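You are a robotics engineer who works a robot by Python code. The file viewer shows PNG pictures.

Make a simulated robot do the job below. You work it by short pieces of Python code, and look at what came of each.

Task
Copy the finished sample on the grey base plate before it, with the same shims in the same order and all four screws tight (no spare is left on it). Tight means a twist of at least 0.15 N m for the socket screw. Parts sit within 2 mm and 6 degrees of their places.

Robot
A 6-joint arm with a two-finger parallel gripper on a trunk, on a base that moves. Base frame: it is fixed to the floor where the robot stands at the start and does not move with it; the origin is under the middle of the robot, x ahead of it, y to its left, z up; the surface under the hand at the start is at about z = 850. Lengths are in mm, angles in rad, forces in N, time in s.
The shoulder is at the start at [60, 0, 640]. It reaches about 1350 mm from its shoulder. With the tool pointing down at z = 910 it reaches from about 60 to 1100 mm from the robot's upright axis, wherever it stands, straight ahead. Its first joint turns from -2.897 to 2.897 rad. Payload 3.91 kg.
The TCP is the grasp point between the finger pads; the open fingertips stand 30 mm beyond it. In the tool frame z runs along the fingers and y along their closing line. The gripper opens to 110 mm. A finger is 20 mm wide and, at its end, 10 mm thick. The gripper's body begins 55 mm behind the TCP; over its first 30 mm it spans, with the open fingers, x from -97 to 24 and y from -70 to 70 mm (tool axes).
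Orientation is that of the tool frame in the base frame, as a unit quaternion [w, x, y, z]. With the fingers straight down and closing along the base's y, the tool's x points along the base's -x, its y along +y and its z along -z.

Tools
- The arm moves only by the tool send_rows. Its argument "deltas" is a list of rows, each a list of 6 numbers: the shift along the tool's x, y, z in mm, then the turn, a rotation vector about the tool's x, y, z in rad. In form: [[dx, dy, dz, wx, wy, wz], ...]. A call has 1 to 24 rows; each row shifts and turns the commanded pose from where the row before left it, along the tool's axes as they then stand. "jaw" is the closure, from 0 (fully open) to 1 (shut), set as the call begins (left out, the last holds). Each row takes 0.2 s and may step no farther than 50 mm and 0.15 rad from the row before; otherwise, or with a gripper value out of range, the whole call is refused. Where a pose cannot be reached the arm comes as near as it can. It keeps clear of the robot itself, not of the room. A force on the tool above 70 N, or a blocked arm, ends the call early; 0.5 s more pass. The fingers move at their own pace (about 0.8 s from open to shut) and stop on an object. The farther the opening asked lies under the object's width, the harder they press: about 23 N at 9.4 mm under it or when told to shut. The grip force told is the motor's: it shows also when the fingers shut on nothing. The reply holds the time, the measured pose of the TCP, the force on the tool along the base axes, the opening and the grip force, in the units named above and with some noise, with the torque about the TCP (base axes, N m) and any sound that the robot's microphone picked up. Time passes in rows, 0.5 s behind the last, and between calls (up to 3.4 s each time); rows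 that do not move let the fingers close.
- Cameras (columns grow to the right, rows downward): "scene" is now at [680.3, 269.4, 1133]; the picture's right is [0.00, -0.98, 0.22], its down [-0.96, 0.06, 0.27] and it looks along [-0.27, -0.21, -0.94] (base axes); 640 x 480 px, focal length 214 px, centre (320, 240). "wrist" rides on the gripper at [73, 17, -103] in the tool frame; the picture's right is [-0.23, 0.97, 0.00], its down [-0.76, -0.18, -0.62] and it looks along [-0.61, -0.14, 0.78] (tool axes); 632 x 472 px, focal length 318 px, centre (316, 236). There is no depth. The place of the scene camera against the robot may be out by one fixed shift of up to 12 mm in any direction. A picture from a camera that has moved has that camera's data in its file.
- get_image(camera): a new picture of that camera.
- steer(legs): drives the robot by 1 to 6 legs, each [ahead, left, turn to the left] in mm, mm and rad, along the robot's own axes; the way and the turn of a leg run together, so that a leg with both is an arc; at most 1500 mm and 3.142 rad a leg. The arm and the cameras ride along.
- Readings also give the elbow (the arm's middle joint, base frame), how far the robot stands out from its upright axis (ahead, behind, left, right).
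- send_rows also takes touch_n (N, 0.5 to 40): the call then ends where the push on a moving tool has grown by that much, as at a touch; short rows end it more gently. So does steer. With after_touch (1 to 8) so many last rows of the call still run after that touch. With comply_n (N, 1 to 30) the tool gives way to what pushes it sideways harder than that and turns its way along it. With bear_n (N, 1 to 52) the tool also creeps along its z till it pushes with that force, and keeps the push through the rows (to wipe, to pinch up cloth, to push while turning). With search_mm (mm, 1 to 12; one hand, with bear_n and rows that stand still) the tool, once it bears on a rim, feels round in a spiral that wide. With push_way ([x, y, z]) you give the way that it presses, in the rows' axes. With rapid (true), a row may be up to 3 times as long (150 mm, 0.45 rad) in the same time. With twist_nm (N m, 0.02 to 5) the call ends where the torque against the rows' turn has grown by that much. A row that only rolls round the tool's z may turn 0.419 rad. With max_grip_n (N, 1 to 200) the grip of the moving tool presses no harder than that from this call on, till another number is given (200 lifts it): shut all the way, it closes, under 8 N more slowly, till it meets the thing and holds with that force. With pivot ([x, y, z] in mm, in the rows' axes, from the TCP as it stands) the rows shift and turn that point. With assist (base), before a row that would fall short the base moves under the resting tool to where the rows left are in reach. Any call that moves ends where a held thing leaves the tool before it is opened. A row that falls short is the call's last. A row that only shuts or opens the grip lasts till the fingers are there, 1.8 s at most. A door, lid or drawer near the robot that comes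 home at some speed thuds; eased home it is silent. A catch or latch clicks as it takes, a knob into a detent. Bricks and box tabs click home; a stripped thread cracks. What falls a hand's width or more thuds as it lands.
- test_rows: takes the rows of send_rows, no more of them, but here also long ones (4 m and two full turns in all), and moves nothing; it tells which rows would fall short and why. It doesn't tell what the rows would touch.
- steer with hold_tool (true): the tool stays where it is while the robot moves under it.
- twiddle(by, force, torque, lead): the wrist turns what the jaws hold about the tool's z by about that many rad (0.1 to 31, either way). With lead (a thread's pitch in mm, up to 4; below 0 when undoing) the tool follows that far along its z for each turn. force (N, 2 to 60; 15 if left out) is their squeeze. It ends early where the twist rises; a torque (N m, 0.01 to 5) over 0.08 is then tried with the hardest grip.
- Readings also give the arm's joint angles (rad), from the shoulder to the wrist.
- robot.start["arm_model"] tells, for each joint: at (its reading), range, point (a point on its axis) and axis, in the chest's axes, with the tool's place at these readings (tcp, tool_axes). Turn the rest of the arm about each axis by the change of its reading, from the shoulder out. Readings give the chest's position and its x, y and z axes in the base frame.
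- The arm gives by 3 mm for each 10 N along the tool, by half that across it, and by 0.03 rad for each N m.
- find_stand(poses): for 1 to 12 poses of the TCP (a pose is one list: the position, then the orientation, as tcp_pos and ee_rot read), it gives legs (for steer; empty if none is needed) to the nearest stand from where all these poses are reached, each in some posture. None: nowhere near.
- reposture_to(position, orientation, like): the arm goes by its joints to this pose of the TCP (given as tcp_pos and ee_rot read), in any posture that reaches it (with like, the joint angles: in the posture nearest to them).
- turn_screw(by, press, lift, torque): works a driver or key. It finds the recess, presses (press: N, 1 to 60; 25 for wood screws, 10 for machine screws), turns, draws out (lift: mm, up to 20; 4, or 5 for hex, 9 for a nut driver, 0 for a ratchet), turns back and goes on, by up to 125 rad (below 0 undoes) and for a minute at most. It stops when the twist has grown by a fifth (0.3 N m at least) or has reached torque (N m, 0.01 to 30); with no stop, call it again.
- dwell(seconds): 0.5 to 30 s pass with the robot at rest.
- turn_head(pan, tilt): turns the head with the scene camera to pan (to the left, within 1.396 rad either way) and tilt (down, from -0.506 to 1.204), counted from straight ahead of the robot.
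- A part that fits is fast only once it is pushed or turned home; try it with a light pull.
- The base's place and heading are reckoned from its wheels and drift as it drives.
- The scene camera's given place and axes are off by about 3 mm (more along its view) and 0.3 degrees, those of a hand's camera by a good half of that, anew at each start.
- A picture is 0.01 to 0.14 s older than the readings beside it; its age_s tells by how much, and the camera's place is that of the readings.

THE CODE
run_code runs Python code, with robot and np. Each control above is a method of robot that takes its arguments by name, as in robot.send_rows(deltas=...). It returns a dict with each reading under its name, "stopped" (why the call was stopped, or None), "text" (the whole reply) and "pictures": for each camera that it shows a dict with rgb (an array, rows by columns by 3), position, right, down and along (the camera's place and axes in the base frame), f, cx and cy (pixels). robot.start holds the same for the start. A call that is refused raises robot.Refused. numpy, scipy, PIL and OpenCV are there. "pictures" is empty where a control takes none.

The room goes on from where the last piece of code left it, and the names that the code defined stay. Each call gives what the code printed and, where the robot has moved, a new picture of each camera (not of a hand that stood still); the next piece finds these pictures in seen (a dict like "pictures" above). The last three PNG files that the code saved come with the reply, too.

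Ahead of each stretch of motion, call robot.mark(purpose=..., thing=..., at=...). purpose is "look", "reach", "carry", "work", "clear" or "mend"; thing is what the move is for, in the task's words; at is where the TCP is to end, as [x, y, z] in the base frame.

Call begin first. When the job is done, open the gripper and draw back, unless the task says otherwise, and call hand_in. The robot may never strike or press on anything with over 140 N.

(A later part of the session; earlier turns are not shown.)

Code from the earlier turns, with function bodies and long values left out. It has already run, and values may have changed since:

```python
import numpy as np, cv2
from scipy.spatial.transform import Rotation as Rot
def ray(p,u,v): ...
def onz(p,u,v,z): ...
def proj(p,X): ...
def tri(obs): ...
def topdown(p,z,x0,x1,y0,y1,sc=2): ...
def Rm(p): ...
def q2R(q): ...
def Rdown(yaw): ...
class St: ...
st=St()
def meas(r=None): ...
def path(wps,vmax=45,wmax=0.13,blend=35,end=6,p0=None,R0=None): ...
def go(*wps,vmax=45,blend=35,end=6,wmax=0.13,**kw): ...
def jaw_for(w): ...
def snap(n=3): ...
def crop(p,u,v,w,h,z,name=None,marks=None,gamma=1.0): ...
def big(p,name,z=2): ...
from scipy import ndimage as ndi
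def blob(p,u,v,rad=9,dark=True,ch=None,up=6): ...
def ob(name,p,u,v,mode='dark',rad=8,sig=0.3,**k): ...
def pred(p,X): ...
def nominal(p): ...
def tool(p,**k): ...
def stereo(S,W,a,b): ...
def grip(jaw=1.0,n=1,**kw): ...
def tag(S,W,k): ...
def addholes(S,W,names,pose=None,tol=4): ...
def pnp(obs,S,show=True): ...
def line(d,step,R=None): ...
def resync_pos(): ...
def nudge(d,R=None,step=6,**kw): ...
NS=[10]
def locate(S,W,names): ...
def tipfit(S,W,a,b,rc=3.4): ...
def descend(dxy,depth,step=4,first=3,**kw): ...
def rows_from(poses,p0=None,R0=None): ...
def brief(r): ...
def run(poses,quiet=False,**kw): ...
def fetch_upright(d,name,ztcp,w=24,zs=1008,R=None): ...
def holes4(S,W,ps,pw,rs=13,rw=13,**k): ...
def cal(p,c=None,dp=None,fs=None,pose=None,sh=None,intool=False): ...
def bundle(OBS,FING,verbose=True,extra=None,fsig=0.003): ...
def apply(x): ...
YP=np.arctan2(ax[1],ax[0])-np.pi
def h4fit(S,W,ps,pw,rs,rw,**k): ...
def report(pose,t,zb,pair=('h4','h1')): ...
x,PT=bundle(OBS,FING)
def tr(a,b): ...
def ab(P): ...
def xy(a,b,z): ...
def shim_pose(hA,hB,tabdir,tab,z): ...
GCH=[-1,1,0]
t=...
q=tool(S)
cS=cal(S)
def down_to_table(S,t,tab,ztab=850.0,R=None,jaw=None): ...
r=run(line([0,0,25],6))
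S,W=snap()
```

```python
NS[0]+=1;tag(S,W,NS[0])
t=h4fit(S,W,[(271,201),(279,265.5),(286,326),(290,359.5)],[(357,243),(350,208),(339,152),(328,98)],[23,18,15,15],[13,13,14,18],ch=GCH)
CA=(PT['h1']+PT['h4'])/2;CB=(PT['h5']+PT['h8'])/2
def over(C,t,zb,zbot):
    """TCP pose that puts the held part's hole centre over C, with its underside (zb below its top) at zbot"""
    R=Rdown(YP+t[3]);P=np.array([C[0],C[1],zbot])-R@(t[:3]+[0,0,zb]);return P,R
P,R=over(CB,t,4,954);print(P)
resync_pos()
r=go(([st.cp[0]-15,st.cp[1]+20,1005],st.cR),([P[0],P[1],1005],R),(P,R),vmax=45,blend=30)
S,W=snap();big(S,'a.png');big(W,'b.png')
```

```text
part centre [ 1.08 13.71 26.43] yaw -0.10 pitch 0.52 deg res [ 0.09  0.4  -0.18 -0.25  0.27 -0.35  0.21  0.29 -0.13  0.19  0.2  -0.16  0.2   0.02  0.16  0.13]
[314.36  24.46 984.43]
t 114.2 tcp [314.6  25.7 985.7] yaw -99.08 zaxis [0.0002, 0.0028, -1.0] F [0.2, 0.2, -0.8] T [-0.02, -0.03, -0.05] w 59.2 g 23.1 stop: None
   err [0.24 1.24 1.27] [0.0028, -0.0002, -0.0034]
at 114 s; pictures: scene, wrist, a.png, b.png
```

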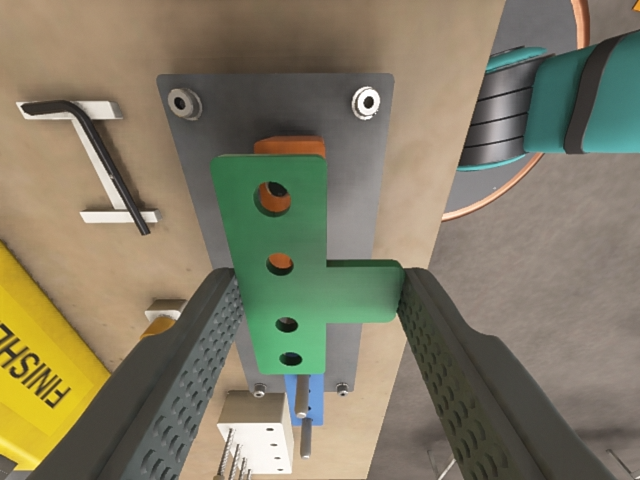

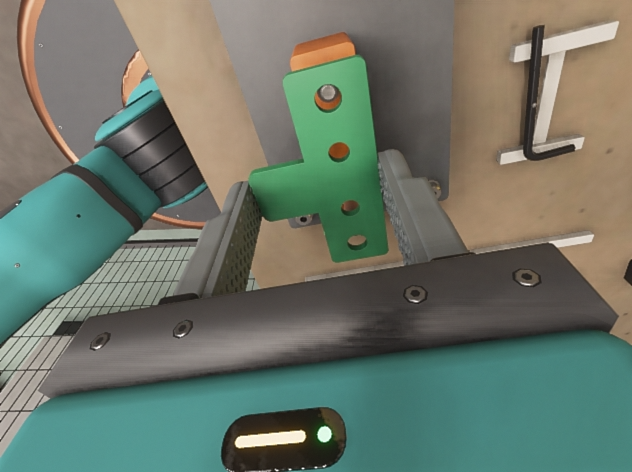

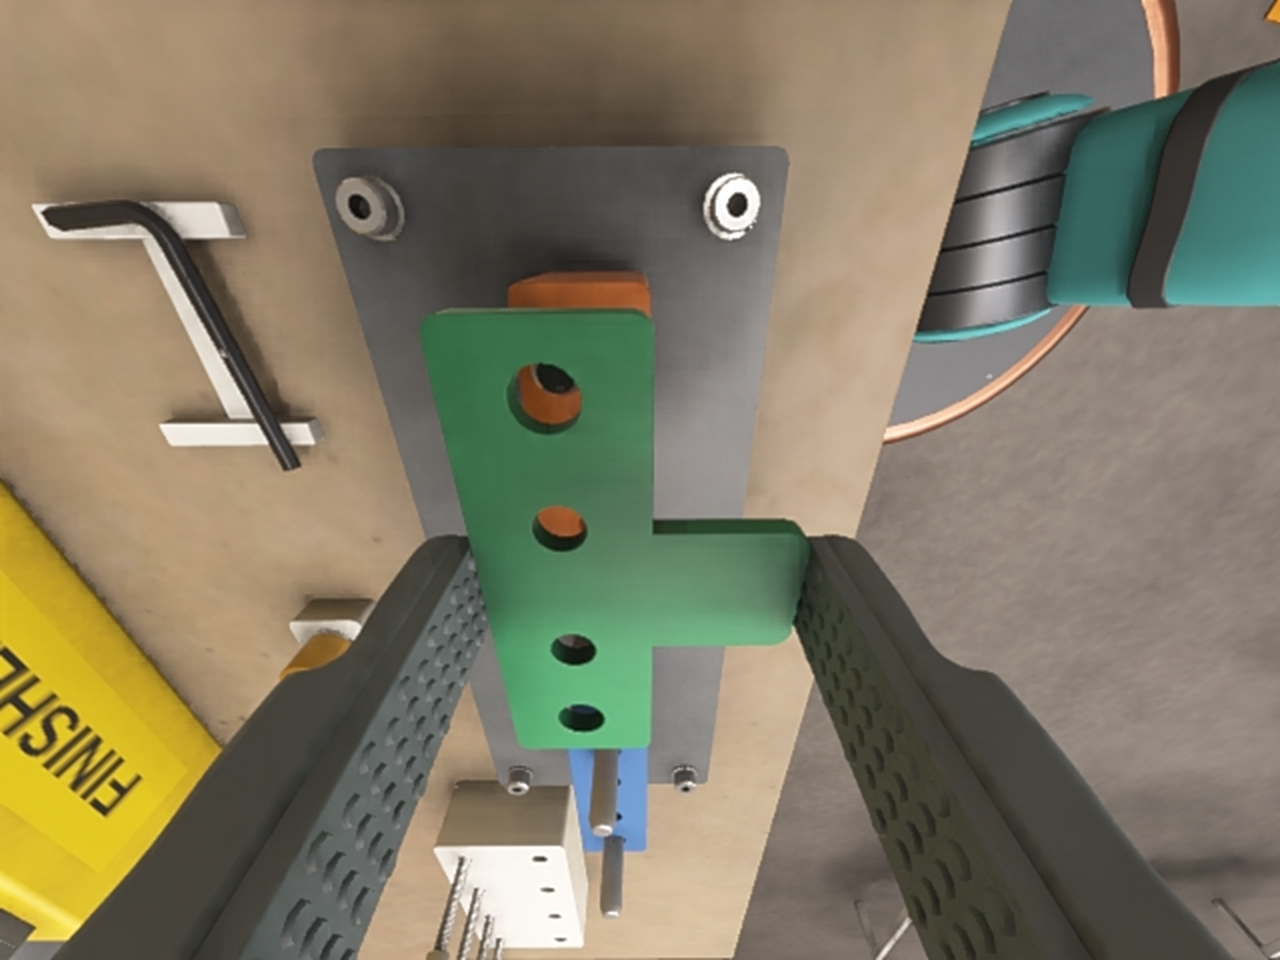

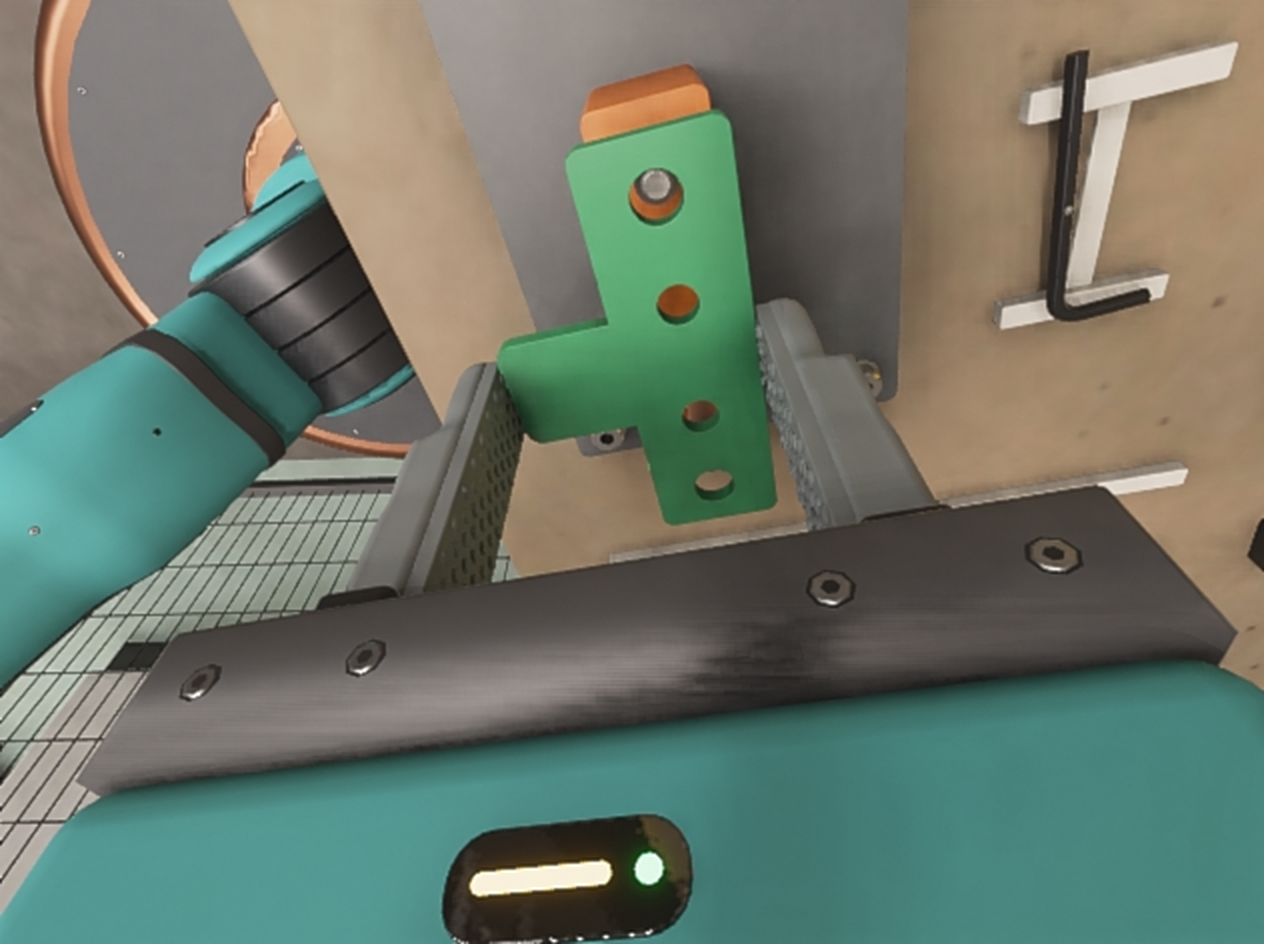

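```python
def socket(p,u,v,rad):
    """centre of a bolt's socket: darker than the ring round it"""
    g=p['rgb'].astype(float).mean(2);best=None
    u0=int(u-rad);v0=int(v-rad);n=2*rad+1;up=6
    w=cv2.resize(np.pad(g,40,mode='edge')[v0+40:v0+n+40,u0+40:u0+n+40],None,fx=up,fy=up,interpolation=cv2.INTER_CUBIC)
    yy,xx=np.mgrid[:n*up,:n*up];rr=np.hypot(xx-(u-u0)*up,yy-(v-v0)*up)/up
    ring=np.median(w[(rr>rad*0.75)&(rr<rad)]);lo=np.percentile(w[rr<rad*0.7],8)
    m=ndi.binary_fill_holes((w<(ring*0.6+lo*0.4))&(rr<rad));lab,_=ndi.label(m)
    k=np.bincount(lab[(rr<rad*0.5)&(lab>0)]).argmax();ys,xs=np.nonzero(lab==k)
    hull=cv2.convexHull(np.stack([xs,ys],1).astype(np.int32));M=cv2.moments(hull)
    return u0+(M['m10']/M['m00']+.5)/up,v0+(M['m01']/M['m00']+.5)/up
def bolts(S,W,spec):
    out=[]
    for n,p in spec:
        q=cal(p);u,v=proj(q,PT[n]);d=(PT[n]-q['position'])@q['along'];rad=int(round(5.0*q['f']/d))+1
        for _ in range(3): u,v=socket(p,u,v,rad)
        out.append((n,p,u,v,.35))
    print([(o[0],o[1]['cam'][0],round(o[2],1),round(o[3],1)) for o in out]);return out
NS[0]+=1;tag(S,W,NS[0])
for k in(1,4,5,8): PT['t%d'%k]=PT['h%d'%k]+[0,0,72]
o=bolts(S,W,[('bolt3',S),('bolt4',S),('bolt4',W)])+[('t5',W,327.7,92.5,.6),('t4',S,301.3,414.5,.8)]
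pose=pnp(o,S)
t=h4fit(S,W,[(272.3,198.5),(280,264),(286.5,324.5),(290.5,358.5)],[(357,243),(350,208),(339,152),(328,98)],[None]*4,[None]*4)
e,dy=report(pose,t,4,('t8','t5'))
crop(S,275,200,70,70,10,'a.png',gamma=.6,marks=[proj(cal(S,pose=pose),PT['t8']+3.4*np.array([np.cos(a),np.sin(a),0])) for a in np.arange(0,6.28,.5)])
```

```text
[('bolt3', 's', 179.7, 103.5), ('bolt4', 's', 368.8, 102.5), ('bolt4', 'w', 303.6, 219.5)]
pnp 5 d [-0.33 -0.57 -1.3 ] [2.88 1.41 0.04] rms 0.2207351627153892 []
part centre [ 0.8  13.89 25.92] yaw -0.13 pitch -0.16 deg res [ 0.26  0.44  0.02  0.04  0.41 -0.23  0.33  0.02  0.29 -0.26  0.36 -0.02  0.21  0.16  0.47  0.37]
t8 hole bottom at [322.16 -13.65 954.36] needs [ 0.08 -0.48]
t5 hole bottom at [333.98  61.43 954.56] needs [-0.07 -0.49]
dyaw 0.11 deg normal [-0.0016, 0.0029, -1.0]
crop a.png u0 240 v0 165 z 10
at 114 s; pictures: a.png
```

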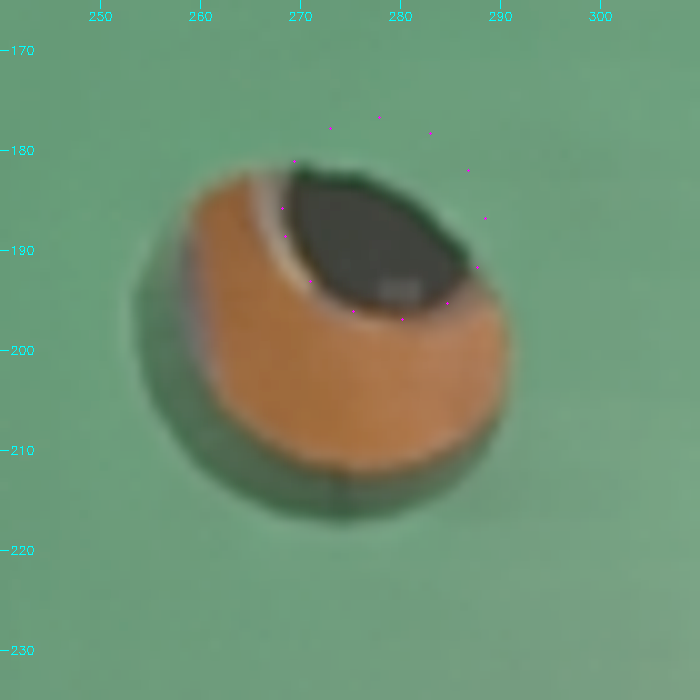

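```python
r=descend(e,46,step=3,first=2,touch_n=3.5)
S,W=snap()
```

```text
t 118.0 tcp [314.5  23.3 945.8] yaw -99.08 zaxis [0.0002, 0.0028, -1.0] F [0.2, 0.5, -1.4] T [0.06, 0.03, -0.03] w 59.2 g 22.9 stop: stopped in row 16: the force on the tool changed by as much as was asked; the commanded pose now lies on the row's line, as far along as the tool got
   err [0. 0. 0.] [0.0028, -0.0002, -0.0034]
at 118 s; pictures: scene, wrist
```

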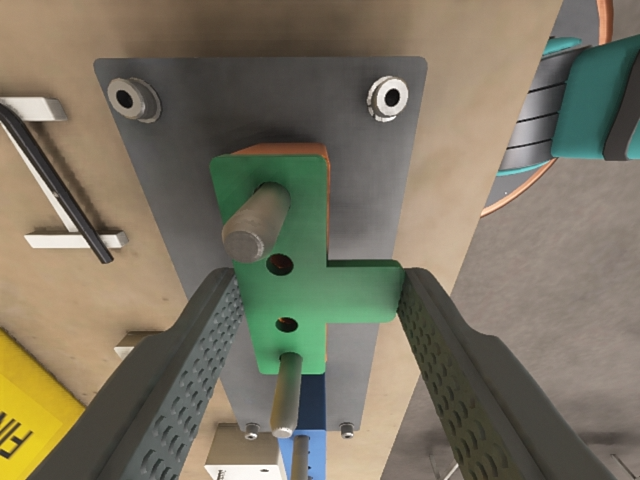

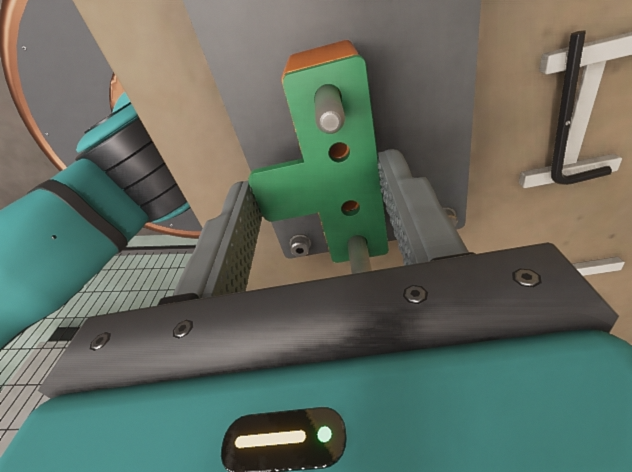

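```python
robot.mark(purpose="clear",thing="green shim",at=[314,23,1005])
r=grip(jaw_for(74));resync_pos()
yw=np.radians(-181.9);RY=Rdown(yw)
P=np.array([711.5,-483,935])+RY@[-29,0,0]
robot.mark(purpose="reach",thing="yellow shim",at=[float(P[0]),float(P[1]),880])
r=go(([st.cp[0],st.cp[1],1005],st.cR),([P[0]-25,P[1],1005],RY),(P,RY),vmax=48,blend=25,jaw=jaw_for(50))
S,W=snap();big(S,'a.png');big(W,'b.png');print(r['stands out'],r['joint angles'])
```

```text
t 118.5 tcp [314.8  23.  946.1] yaw -99.08 zaxis [0.0002, 0.0028, -1.0] F [-0.4, -0.5, 0.3] T [-0.02, 0.02, -0.02] w 74.5 g 0.1 stop: None
   >> mean force: [-0.25, -0.14, -0.2]
   err [ 0.3 -0.3  0.3] [0.0028, -0.0002, -0.0034]
t 123.6 tcp [ 683.6 -481.7  931.8] yaw 177.94 zaxis [0.0001, 0.004, -1.0] F [-0.2, 0.7, -0.2] T [-0.02, -0.03, 0.03] w 50.2 g 0.1 stop: None
   err [ 1.08  0.34 -3.2 ] [0.004, -0.0001, -0.0028]
[783.0, 305.0, 305.0, 547.0] [0.661, 0.33, 0.0, 1.407, 0.005, 1.405, 2.517]
at 124 s; pictures: scene, wrist, a.png, b.png
```

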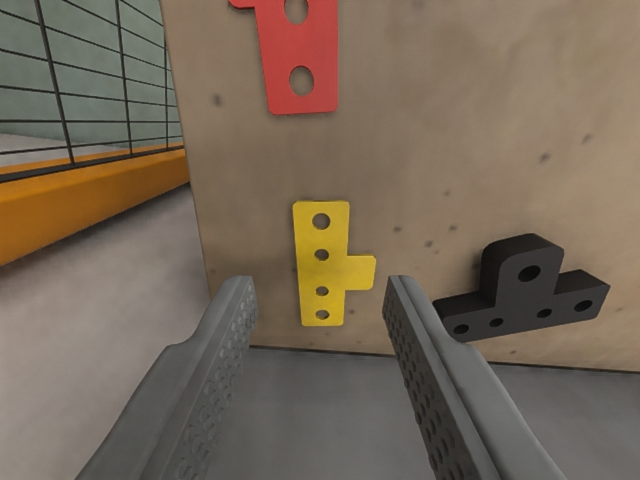

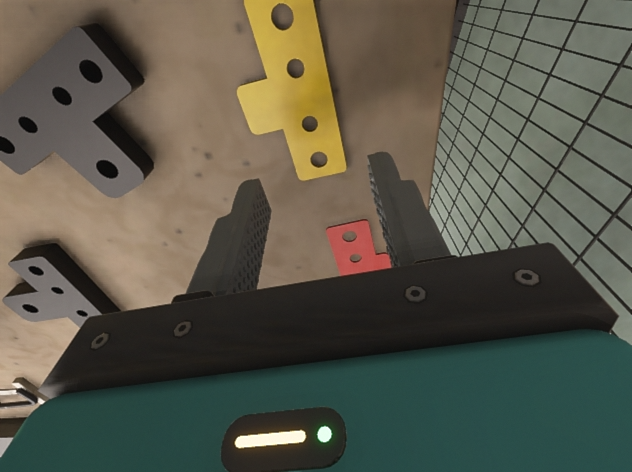

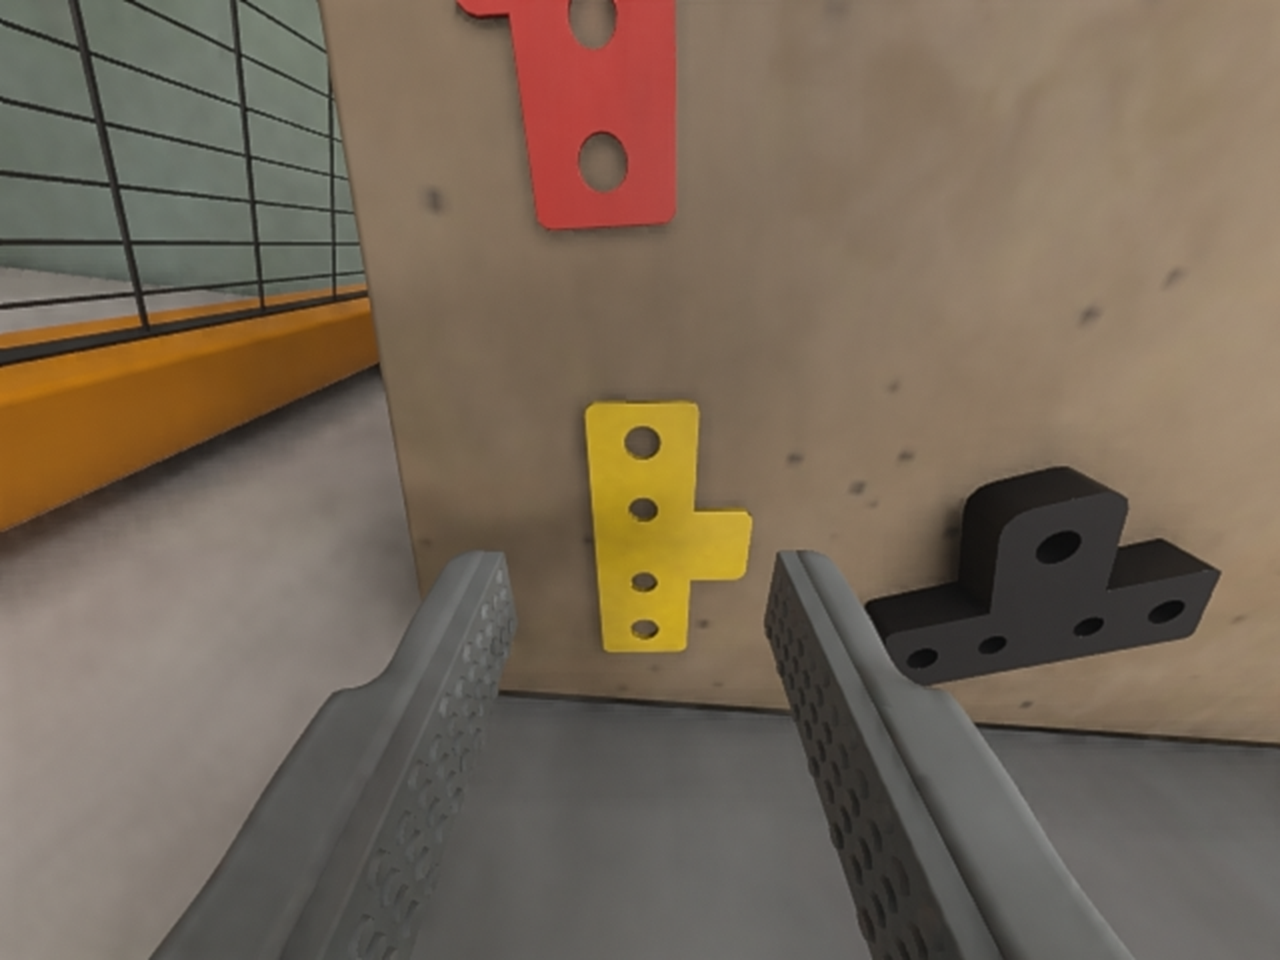

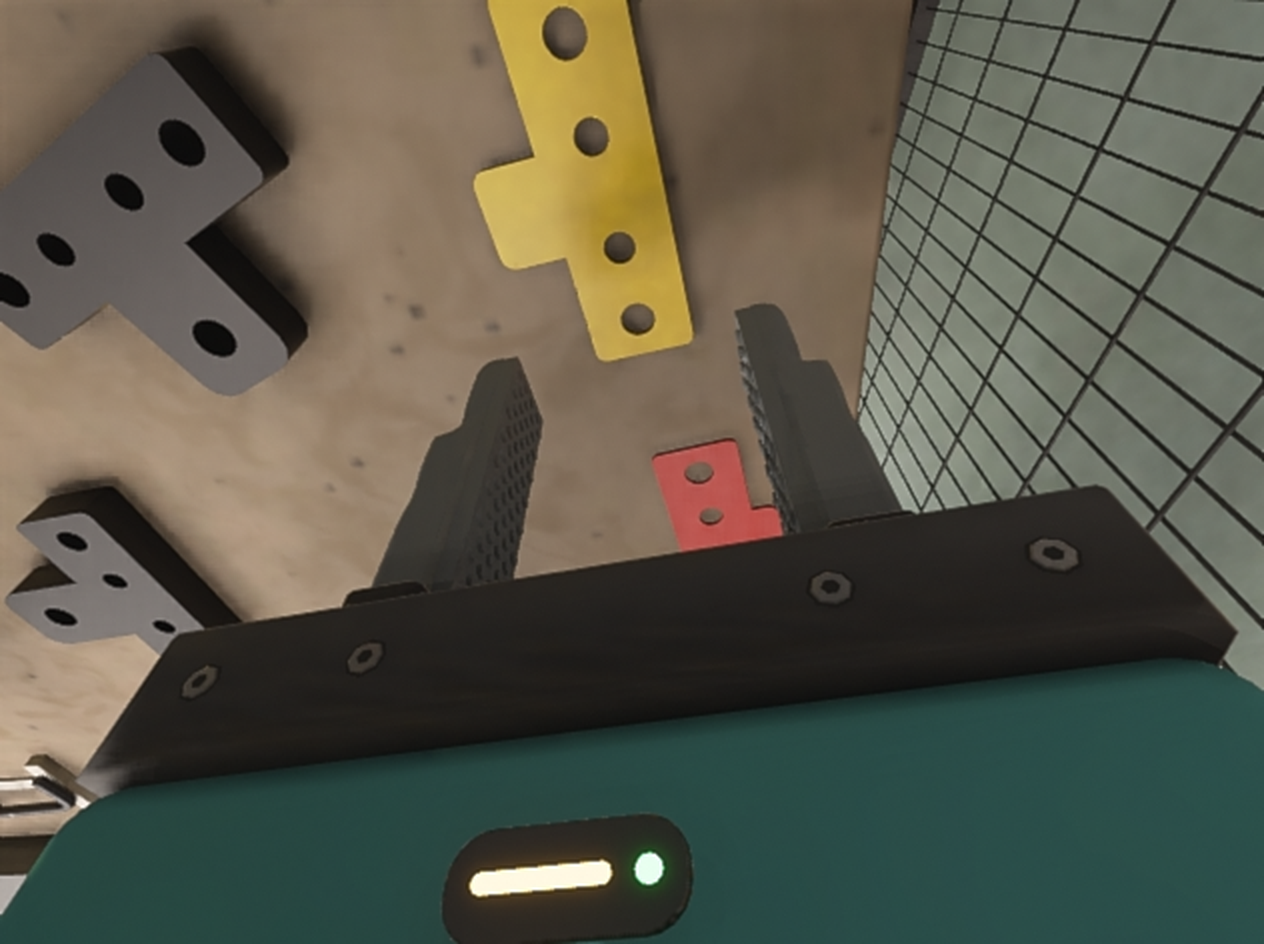

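```python
NS[0]+=1;tag(S,W,NS[0]);SY,WY=S,W
YCH=[0.5,0.5,-1]
t=h4fit(S,W,[(321.5,221.5),(321.5,254.5),(322,291),(322,314.5)],[(319,159.5),(309.7,124),(295.5,68),(282.5,16.5)],[12,10,9,9],[12,11,13,16],ch=YCH)
print('top',S['tcp']+S['R']@t[:3])
q=tool(S);print('tab end',onz(q,374,272,t[2]),'tab sides',onz(q,360,255.7,t[2]),onz(q,360,289.5,t[2]))
cS=cal(S);cW=cal(W)
BK=[tri([(cS,a[0]/2,a[1]/2),(cW,b[0]/2,b[1]/2)]) for a,b in(((922,658),(182,142)),((992,644),(124,191)),((1088,626),(56,249)),((1058,547),(214,338)))]
print(BK);print('red',tri([(cS,603/2,161/2),(cW,699/2,472/2)]),tri([(cS,593/2,14/2),(cW,711/2,515/2)]))
def down_to_table(S,t,off,ztab=850.0,R=None,jaw=None):
    Pw=S['tcp']+S['R']@(t[:3]+off);resync_pos()
    R=st.cR if R is None else R
    kw={} if jaw is None else dict(jaw=jaw)
    r=go(([Pw[0],Pw[1],ztab+48],R),([Pw[0],Pw[1],ztab+37],R),vmax=20,blend=5,**kw)
    e=Pw[:2]-meas()[0][:2]
    r=descend(e if np.linalg.norm(e)>1.5 else [0,0],14,step=2,first=2,touch_n=2.5)
    r=robot.send_rows(deltas=[[0]*6]*2,bear_n=2);st.last=r;brief(r);resync_pos()
    return r
r=down_to_table(S,t,[-29,0,0],jaw=jaw_for(44))
```

```text
part centre [27.78 -1.   79.7 ] yaw -0.64 pitch -0.14 deg res [-0.04 -0.13 -0.15 -0.06 -0.05 -0.02 -0.2   0.03  0.    0.16 -0.12  0.08 -0.1  -0.12 -0.14 -0.09]
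top [ 711.4  -481.39  852.1 ]
tab end [ 26.49 -35.43  79.7 ] tab sides [ 13.69 -25.06  79.7 ] [ 41.57 -27.49  79.7 ]
[(array([ 753.68, -385.68,  864.91]), [[-0.1, -0.0], [-0.1, 0.0]]), (array([ 747.9 , -363.27,  864.63]), [[0.0, 0.0], [0.0, -0.0]]), (array([ 740.29, -334.44,  864.77]), [[0.0, 0.0], [0.0, -0.0]]), (array([ 706.41, -358.66,  864.93]), [[0.2, 0.0], [0.1, -0.1]])]
red (array([ 607.03, -486.76,  850.77]), [[0.0, 0.0], [0.0, 0.0]]) (array([ 583.91, -486.95,  850.4 ]), [[-0.1, -0.0], [-0.1, -0.0]])
t 125.0 tcp [ 680.3 -480.   887.7] yaw 177.94 zaxis [-0.0019, 0.008, -1.0] F [0.7, 0.4, -0.3] T [0.0, 0.0, 0.0] w 44.3 g 0.0 stop: None
   err [-2.12  0.34  0.7 ] [0.008, 0.0019, -0.0028]
t 126.8 tcp [ 682.1 -481.4  879.9] yaw 177.94 zaxis [-0.0019, 0.006, -1.0] F [1.1, -0.3, -0.8] T [0.02, 0.02, 0.03] w 44.3 g 0.1 stop: stopped in row 7: the force on the tool changed by as much as was asked; the commanded pose now lies on the row's line, as far along as the tool got
   err [0. 0. 0.] [0.006, 0.0019, -0.0028]
t 127.4 tcp [ 682.  -481.3  879.6] yaw 177.94 zaxis [-0.0019, 0.006, -1.0] F [-0.3, -0.1, 3.7] T [-0.14, -0.01, 0.01] w 44.2 g 0.3 stop: None
   >> mean force: [-0.01, -0.06, 1.38]
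at 127 s; pictures: scene, wrist
```

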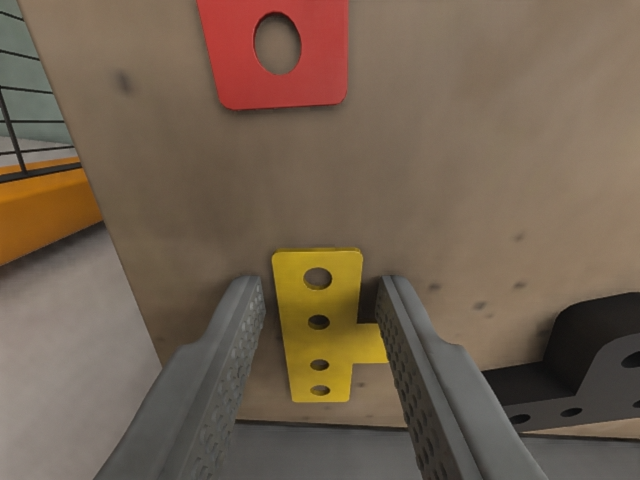

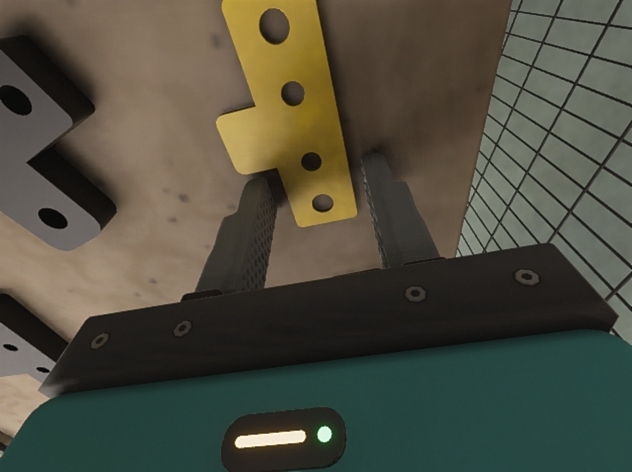

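```python
r=grip(1.0)
robot.mark(purpose="carry",thing="yellow shim onto the orange stack",at=[324,-6,950])
r=run(line([-5,0,28],6))
S,W=snap()
```

```text
t 128.6 tcp [ 682.3 -481.6  879.7] yaw 177.82 zaxis [-0.0019, 0.006, -1.0] F [0.7, 0.2, 4.3] T [-0.12, 0.03, -0.04] w 31.1 g 22.8 stop: None
   >> mean force: [-0.28, -0.73, 4.24]
   err [ 0.3 -0.3  0.1] [0.006, 0.0019, -0.0048]
t 130.0 tcp [ 675.7 -480.1  906.5] yaw 177.94 zaxis [-0.0018, 0.01, -0.9999] F [-0.6, -0.3, -1.4] T [-0.03, 0.02, -0.02] w 31.1 g 22.9 stop: None
   err [-1.3  1.2 -1.1] [0.01, 0.0018, -0.0028]
at 130 s; pictures: scene, wrist
```

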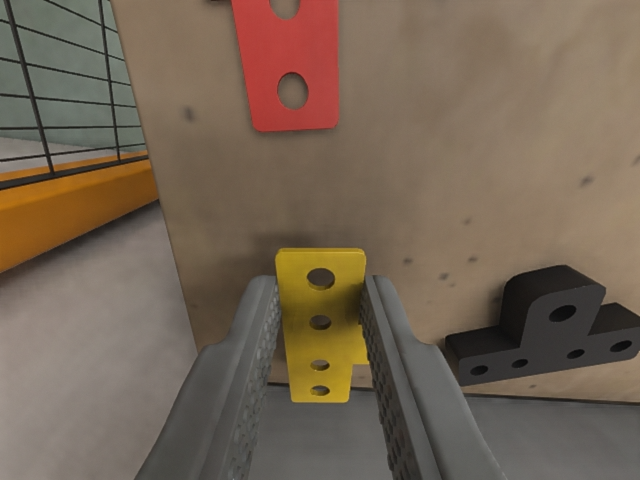

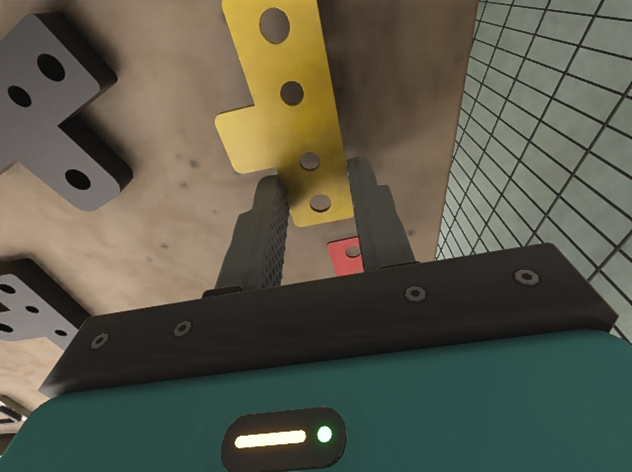

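```python
NS[0]+=1;tag(S,W,NS[0])
t=h4fit(S,W,[(321,279),(320.5,322.5),(320.3,365),(320.3,390.5)],[(320,203),(309.5,161),(291.5,93),(274.3,26)],[18,14,12,12],[13,13,15,21],ch=YCH)
P,R=over(CB,t,3,954);print(P)
resync_pos()
r=go(([st.cp[0]-40,st.cp[1]+10,1005],st.cR),([P[0],P[1],1005],R),(P,R),vmax=45,blend=30)
S,W=snap();big(S,'a.png');big(W,'b.png')
```

```text
part centre [28.41 -0.14 28.31] yaw 0.33 pitch -0.04 deg res [-0.16  0.26 -0.19 -0.44 -0.22 -0.41 -1.03  0.33  0.02  0.38 -0.33 -0.05 -0.41 -0.04 -0.53  0.04]
[324.03  -4.71 985.31]
t 134.9 tcp [327.3  -3.6 988.7] yaw -98.76 zaxis [-0.0013, 0.0015, -1.0] F [-0.2, 0.1, -1.0] T [0.0, -0.01, -0.01] w 31.1 g 22.7 stop: None
   err [3.27 1.11 3.39] [0.0015, 0.0013, -0.0052]
at 135 s; pictures: scene, wrist, a.png, b.png
```

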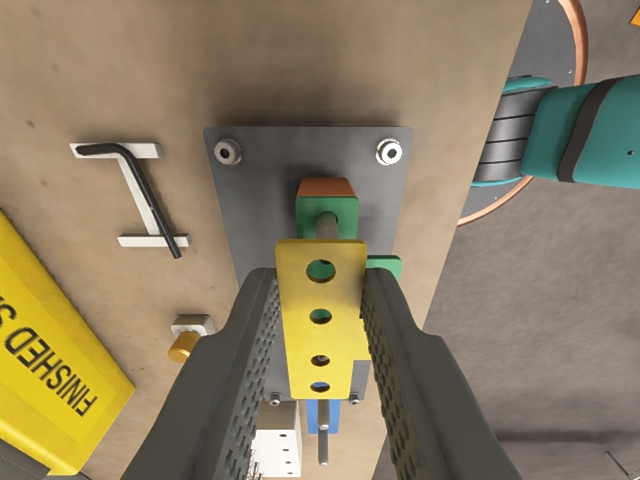

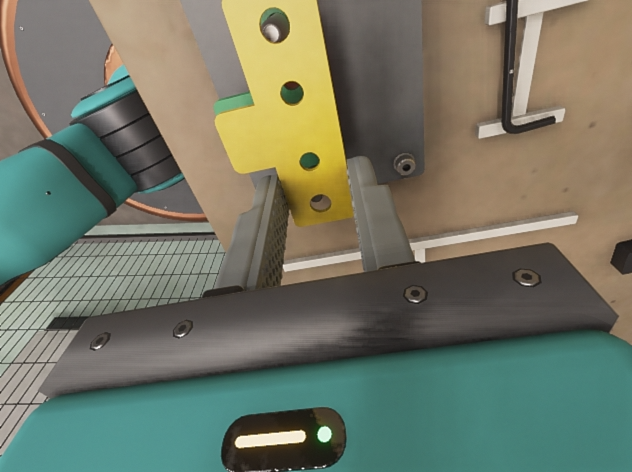

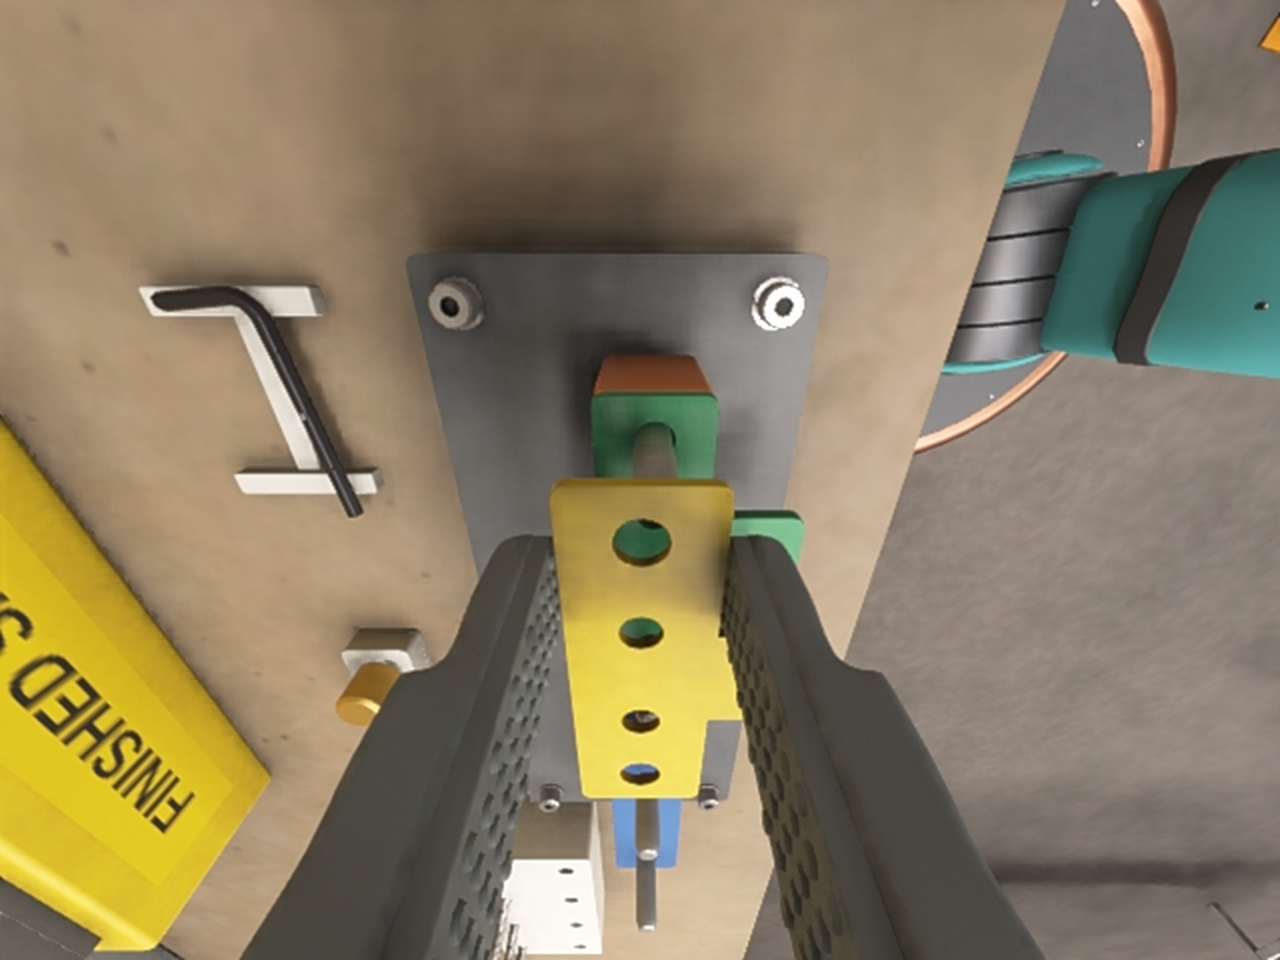

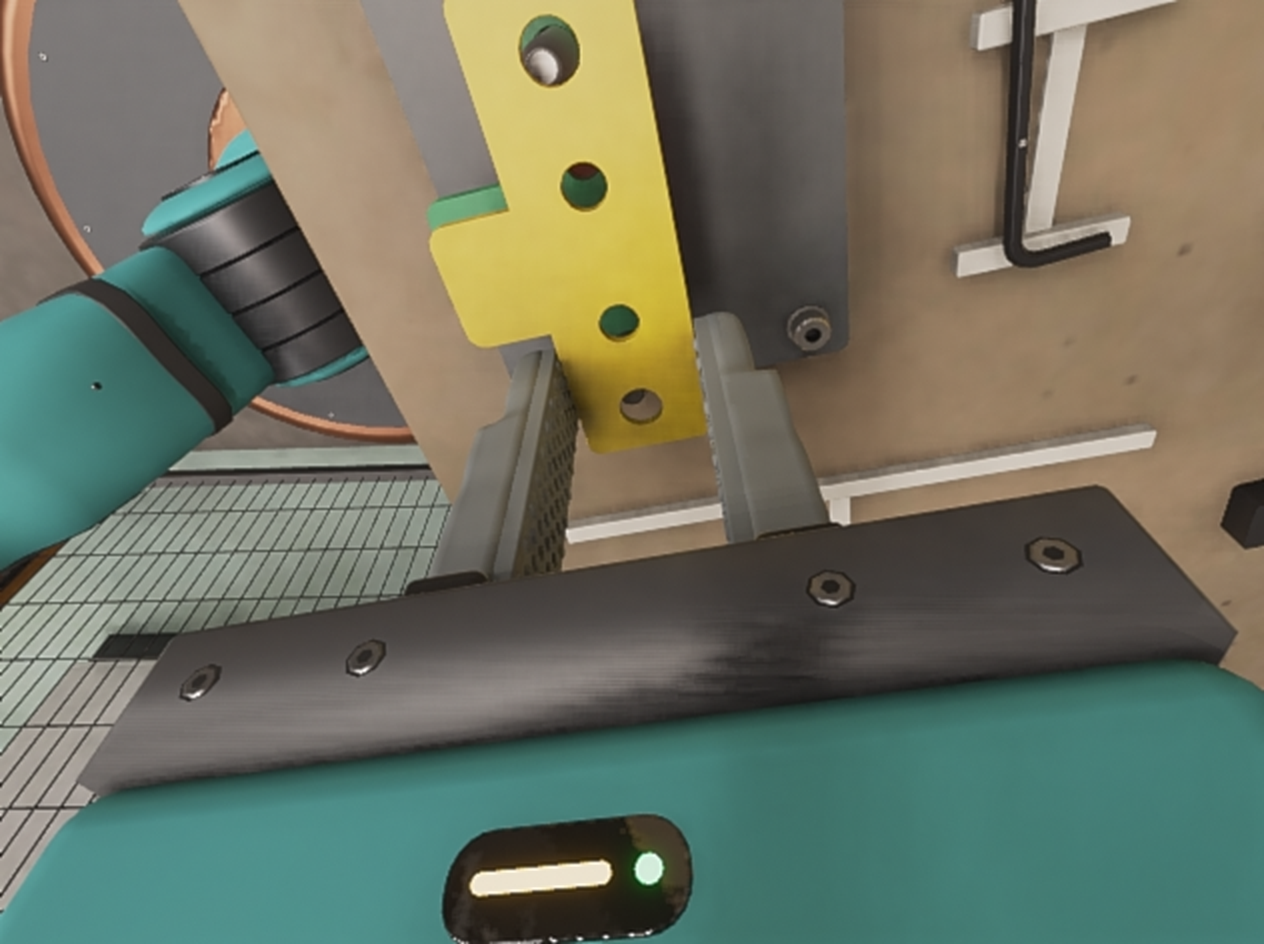

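```python
NS[0]+=1;tag(S,W,NS[0])
BS=[('bolt3','s'),('bolt4','s'),('bolt3','w')]
def where(spec,extra=()):
    global S,W
    o=bolts(S,W,[(n,S if c=='s' else W) for n,c in spec])+list(extra);return pnp(o,S)
pose=where(BS,[('t4',S,323.8,427.5,.8)])
t=h4fit(S,W,[(321,270.8),(320.7,316.3),(320.3,360.3),(320.2,387)],[(320.5,203),(309.7,161),(292,93),(274.5,25.5)],[None]*4,[None]*4)
e,dy=report(pose,t,3,('t8','t5'))
r=nudge([e[0],e[1],-5],R=Rot.from_euler('z',dy).as_matrix()@st.cR if abs(dy)>0.004 else None)
S,W=snap();NS[0]+=1;tag(S,W,NS[0]);pose=where(BS);e,dy=report(pose,t,3,('t8','t5'))
```

```text
[('bolt3', 's', 224.8, 153.5), ('bolt4', 's', 392.1, 153.6), ('bolt3', 'w', 406.6, 167.7)]
pnp 4 d [-0.29  1.07 -1.59] [3.06 0.23 1.55] rms 0.08999945599678064 []
part centre [28.52  0.07 28.12] yaw 0.26 pitch 0.25 deg res [ 0.02  0.08  0.05 -0.29  0.19  0.16  0.13 -0.01  0.08 -0.03  0.09  0.32  0.09 -0.05  0.07 -0.24]
t8 hole bottom at [325.43 -11.73 955.78] needs [-3.19 -2.4 ]
t5 hole bottom at [337.24  63.35 956.44] needs [-3.32 -2.41]
dyaw 0.10 deg normal [-0.0009, 0.0089, -1.0]
t 135.6 tcp [324.3  -6.1 983.5] yaw -98.76 zaxis [-0.0013, 0.0015, -1.0] F [-0.1, 0.0, -0.6] T [-0.04, 0.02, 0.0] w 31.1 g 23.4 stop: None
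   err [3.52 1.02 3.19] [0.0015, 0.0013, -0.0052]
[('bolt3', 's', 219.0, 162.1), ('bolt4', 's', 389.5, 162.1), ('bolt3', 'w', 411.3, 165.1)]
pnp 3 d [-0.12  0.2  -1.62] [0.23 0.71 0.86] rms 0.09120709594485095 []
t8 hole bottom at [322.57 -15.18 950.58] needs [-0.33  1.05]
t5 hole bottom at [334.43  59.89 951.02] needs [-0.52  1.05]
dyaw 0.13 deg normal [-0.0014, 0.0061, -1.0]
at 136 s; pictures: scene, wrist
```

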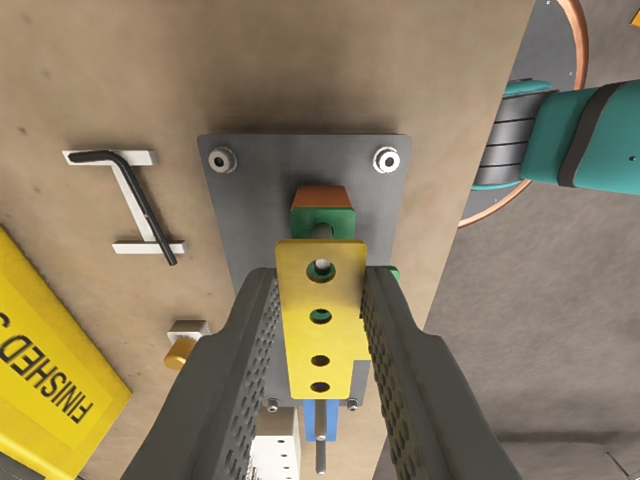

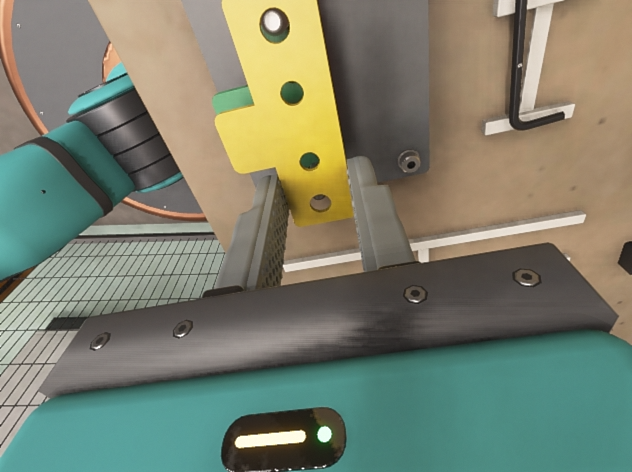

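```python
r=descend(e*0.8,39,step=3,first=0.5,touch_n=3)
S,W=snap()
```

```text
t 138.7 tcp [323.3  -4.9 951.1] yaw -98.76 zaxis [-0.0013, 0.0015, -1.0] F [-0.3, 0.2, -1.0] T [-0.03, 0.03, -0.01] w 31.1 g 22.8 stop: stopped in row 13: the force on the tool changed by as much as was asked; the commanded pose now lies on the row's line, as far along as the tool got
   err [0. 0. 0.] [0.0015, 0.0013, -0.0052]
at 139 s; pictures: scene, wrist
```

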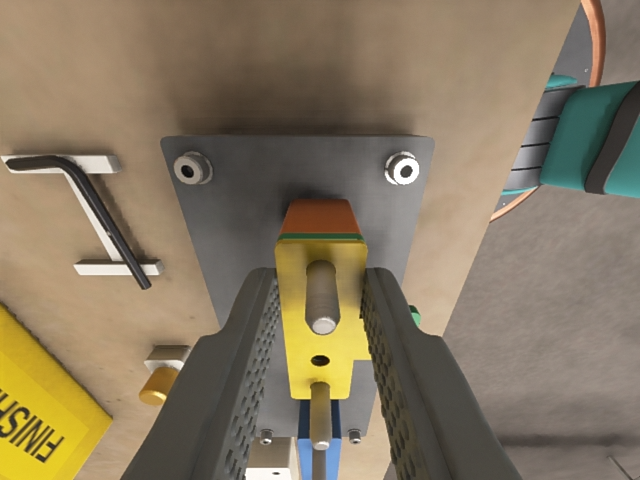

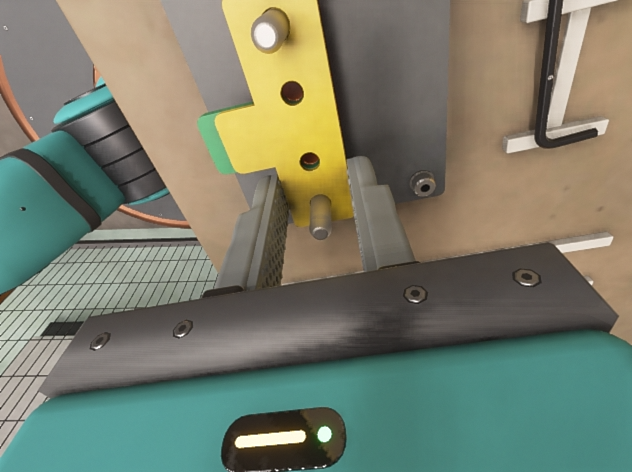

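```python
robot.mark(purpose="clear",thing="yellow shim",at=[323,-5,1005])
r=grip(jaw_for(46));resync_pos()
P,yw=shim_pose((531,-487.4),(607,-486.8),(0,-1),12,925);print(P,np.degrees(yw))
RR=Rot.from_rotvec([-0.005,0,0]).as_matrix()@Rdown(yw)
robot.mark(purpose="reach",thing="red shim",at=[float(P[0]),float(P[1]),880])
r=go(([st.cp[0],st.cp[1],1005],st.cR),([P[0],P[1],1005],RR),(P,RR),vmax=48,blend=25,jaw=jaw_for(58))
S,W=snap();big(S,'a.png');big(W,'b.png');print(r['stands out'],r['joint angles'])
```

```text
t 139.4 tcp [322.8  -4.7 951. ] yaw -98.76 zaxis [-0.0013, 0.0015, -1.0] F [0.4, -0.5, 0.1] T [-0.04, -0.01, 0.0] w 45.7 g 0.1 stop: None
   >> mean force: [-0.07, -0.03, -0.06]
   err [-0.5  0.2 -0.1] [0.0015, 0.0013, -0.0052]
[ 569.05 -493.1   925.  ] 0.45232570422680296
t 144.4 tcp [ 570.8 -496.5  922.4] yaw 0.34 zaxis [0.006, 0.002, -1.0] F [-0.7, -0.9, 0.3] T [-0.02, 0.01, -0.02] w 58.1 g 0.2 stop: None
   err [ 1.75 -3.4  -2.6 ] [0.007, -0.006, -0.0019]
[681.0, 305.0, 305.0, 561.0] [0.773, 0.201, 0.0, 1.6, 0.005, 1.333, -0.78]
at 144 s; pictures: scene, wrist, a.png, b.png
```

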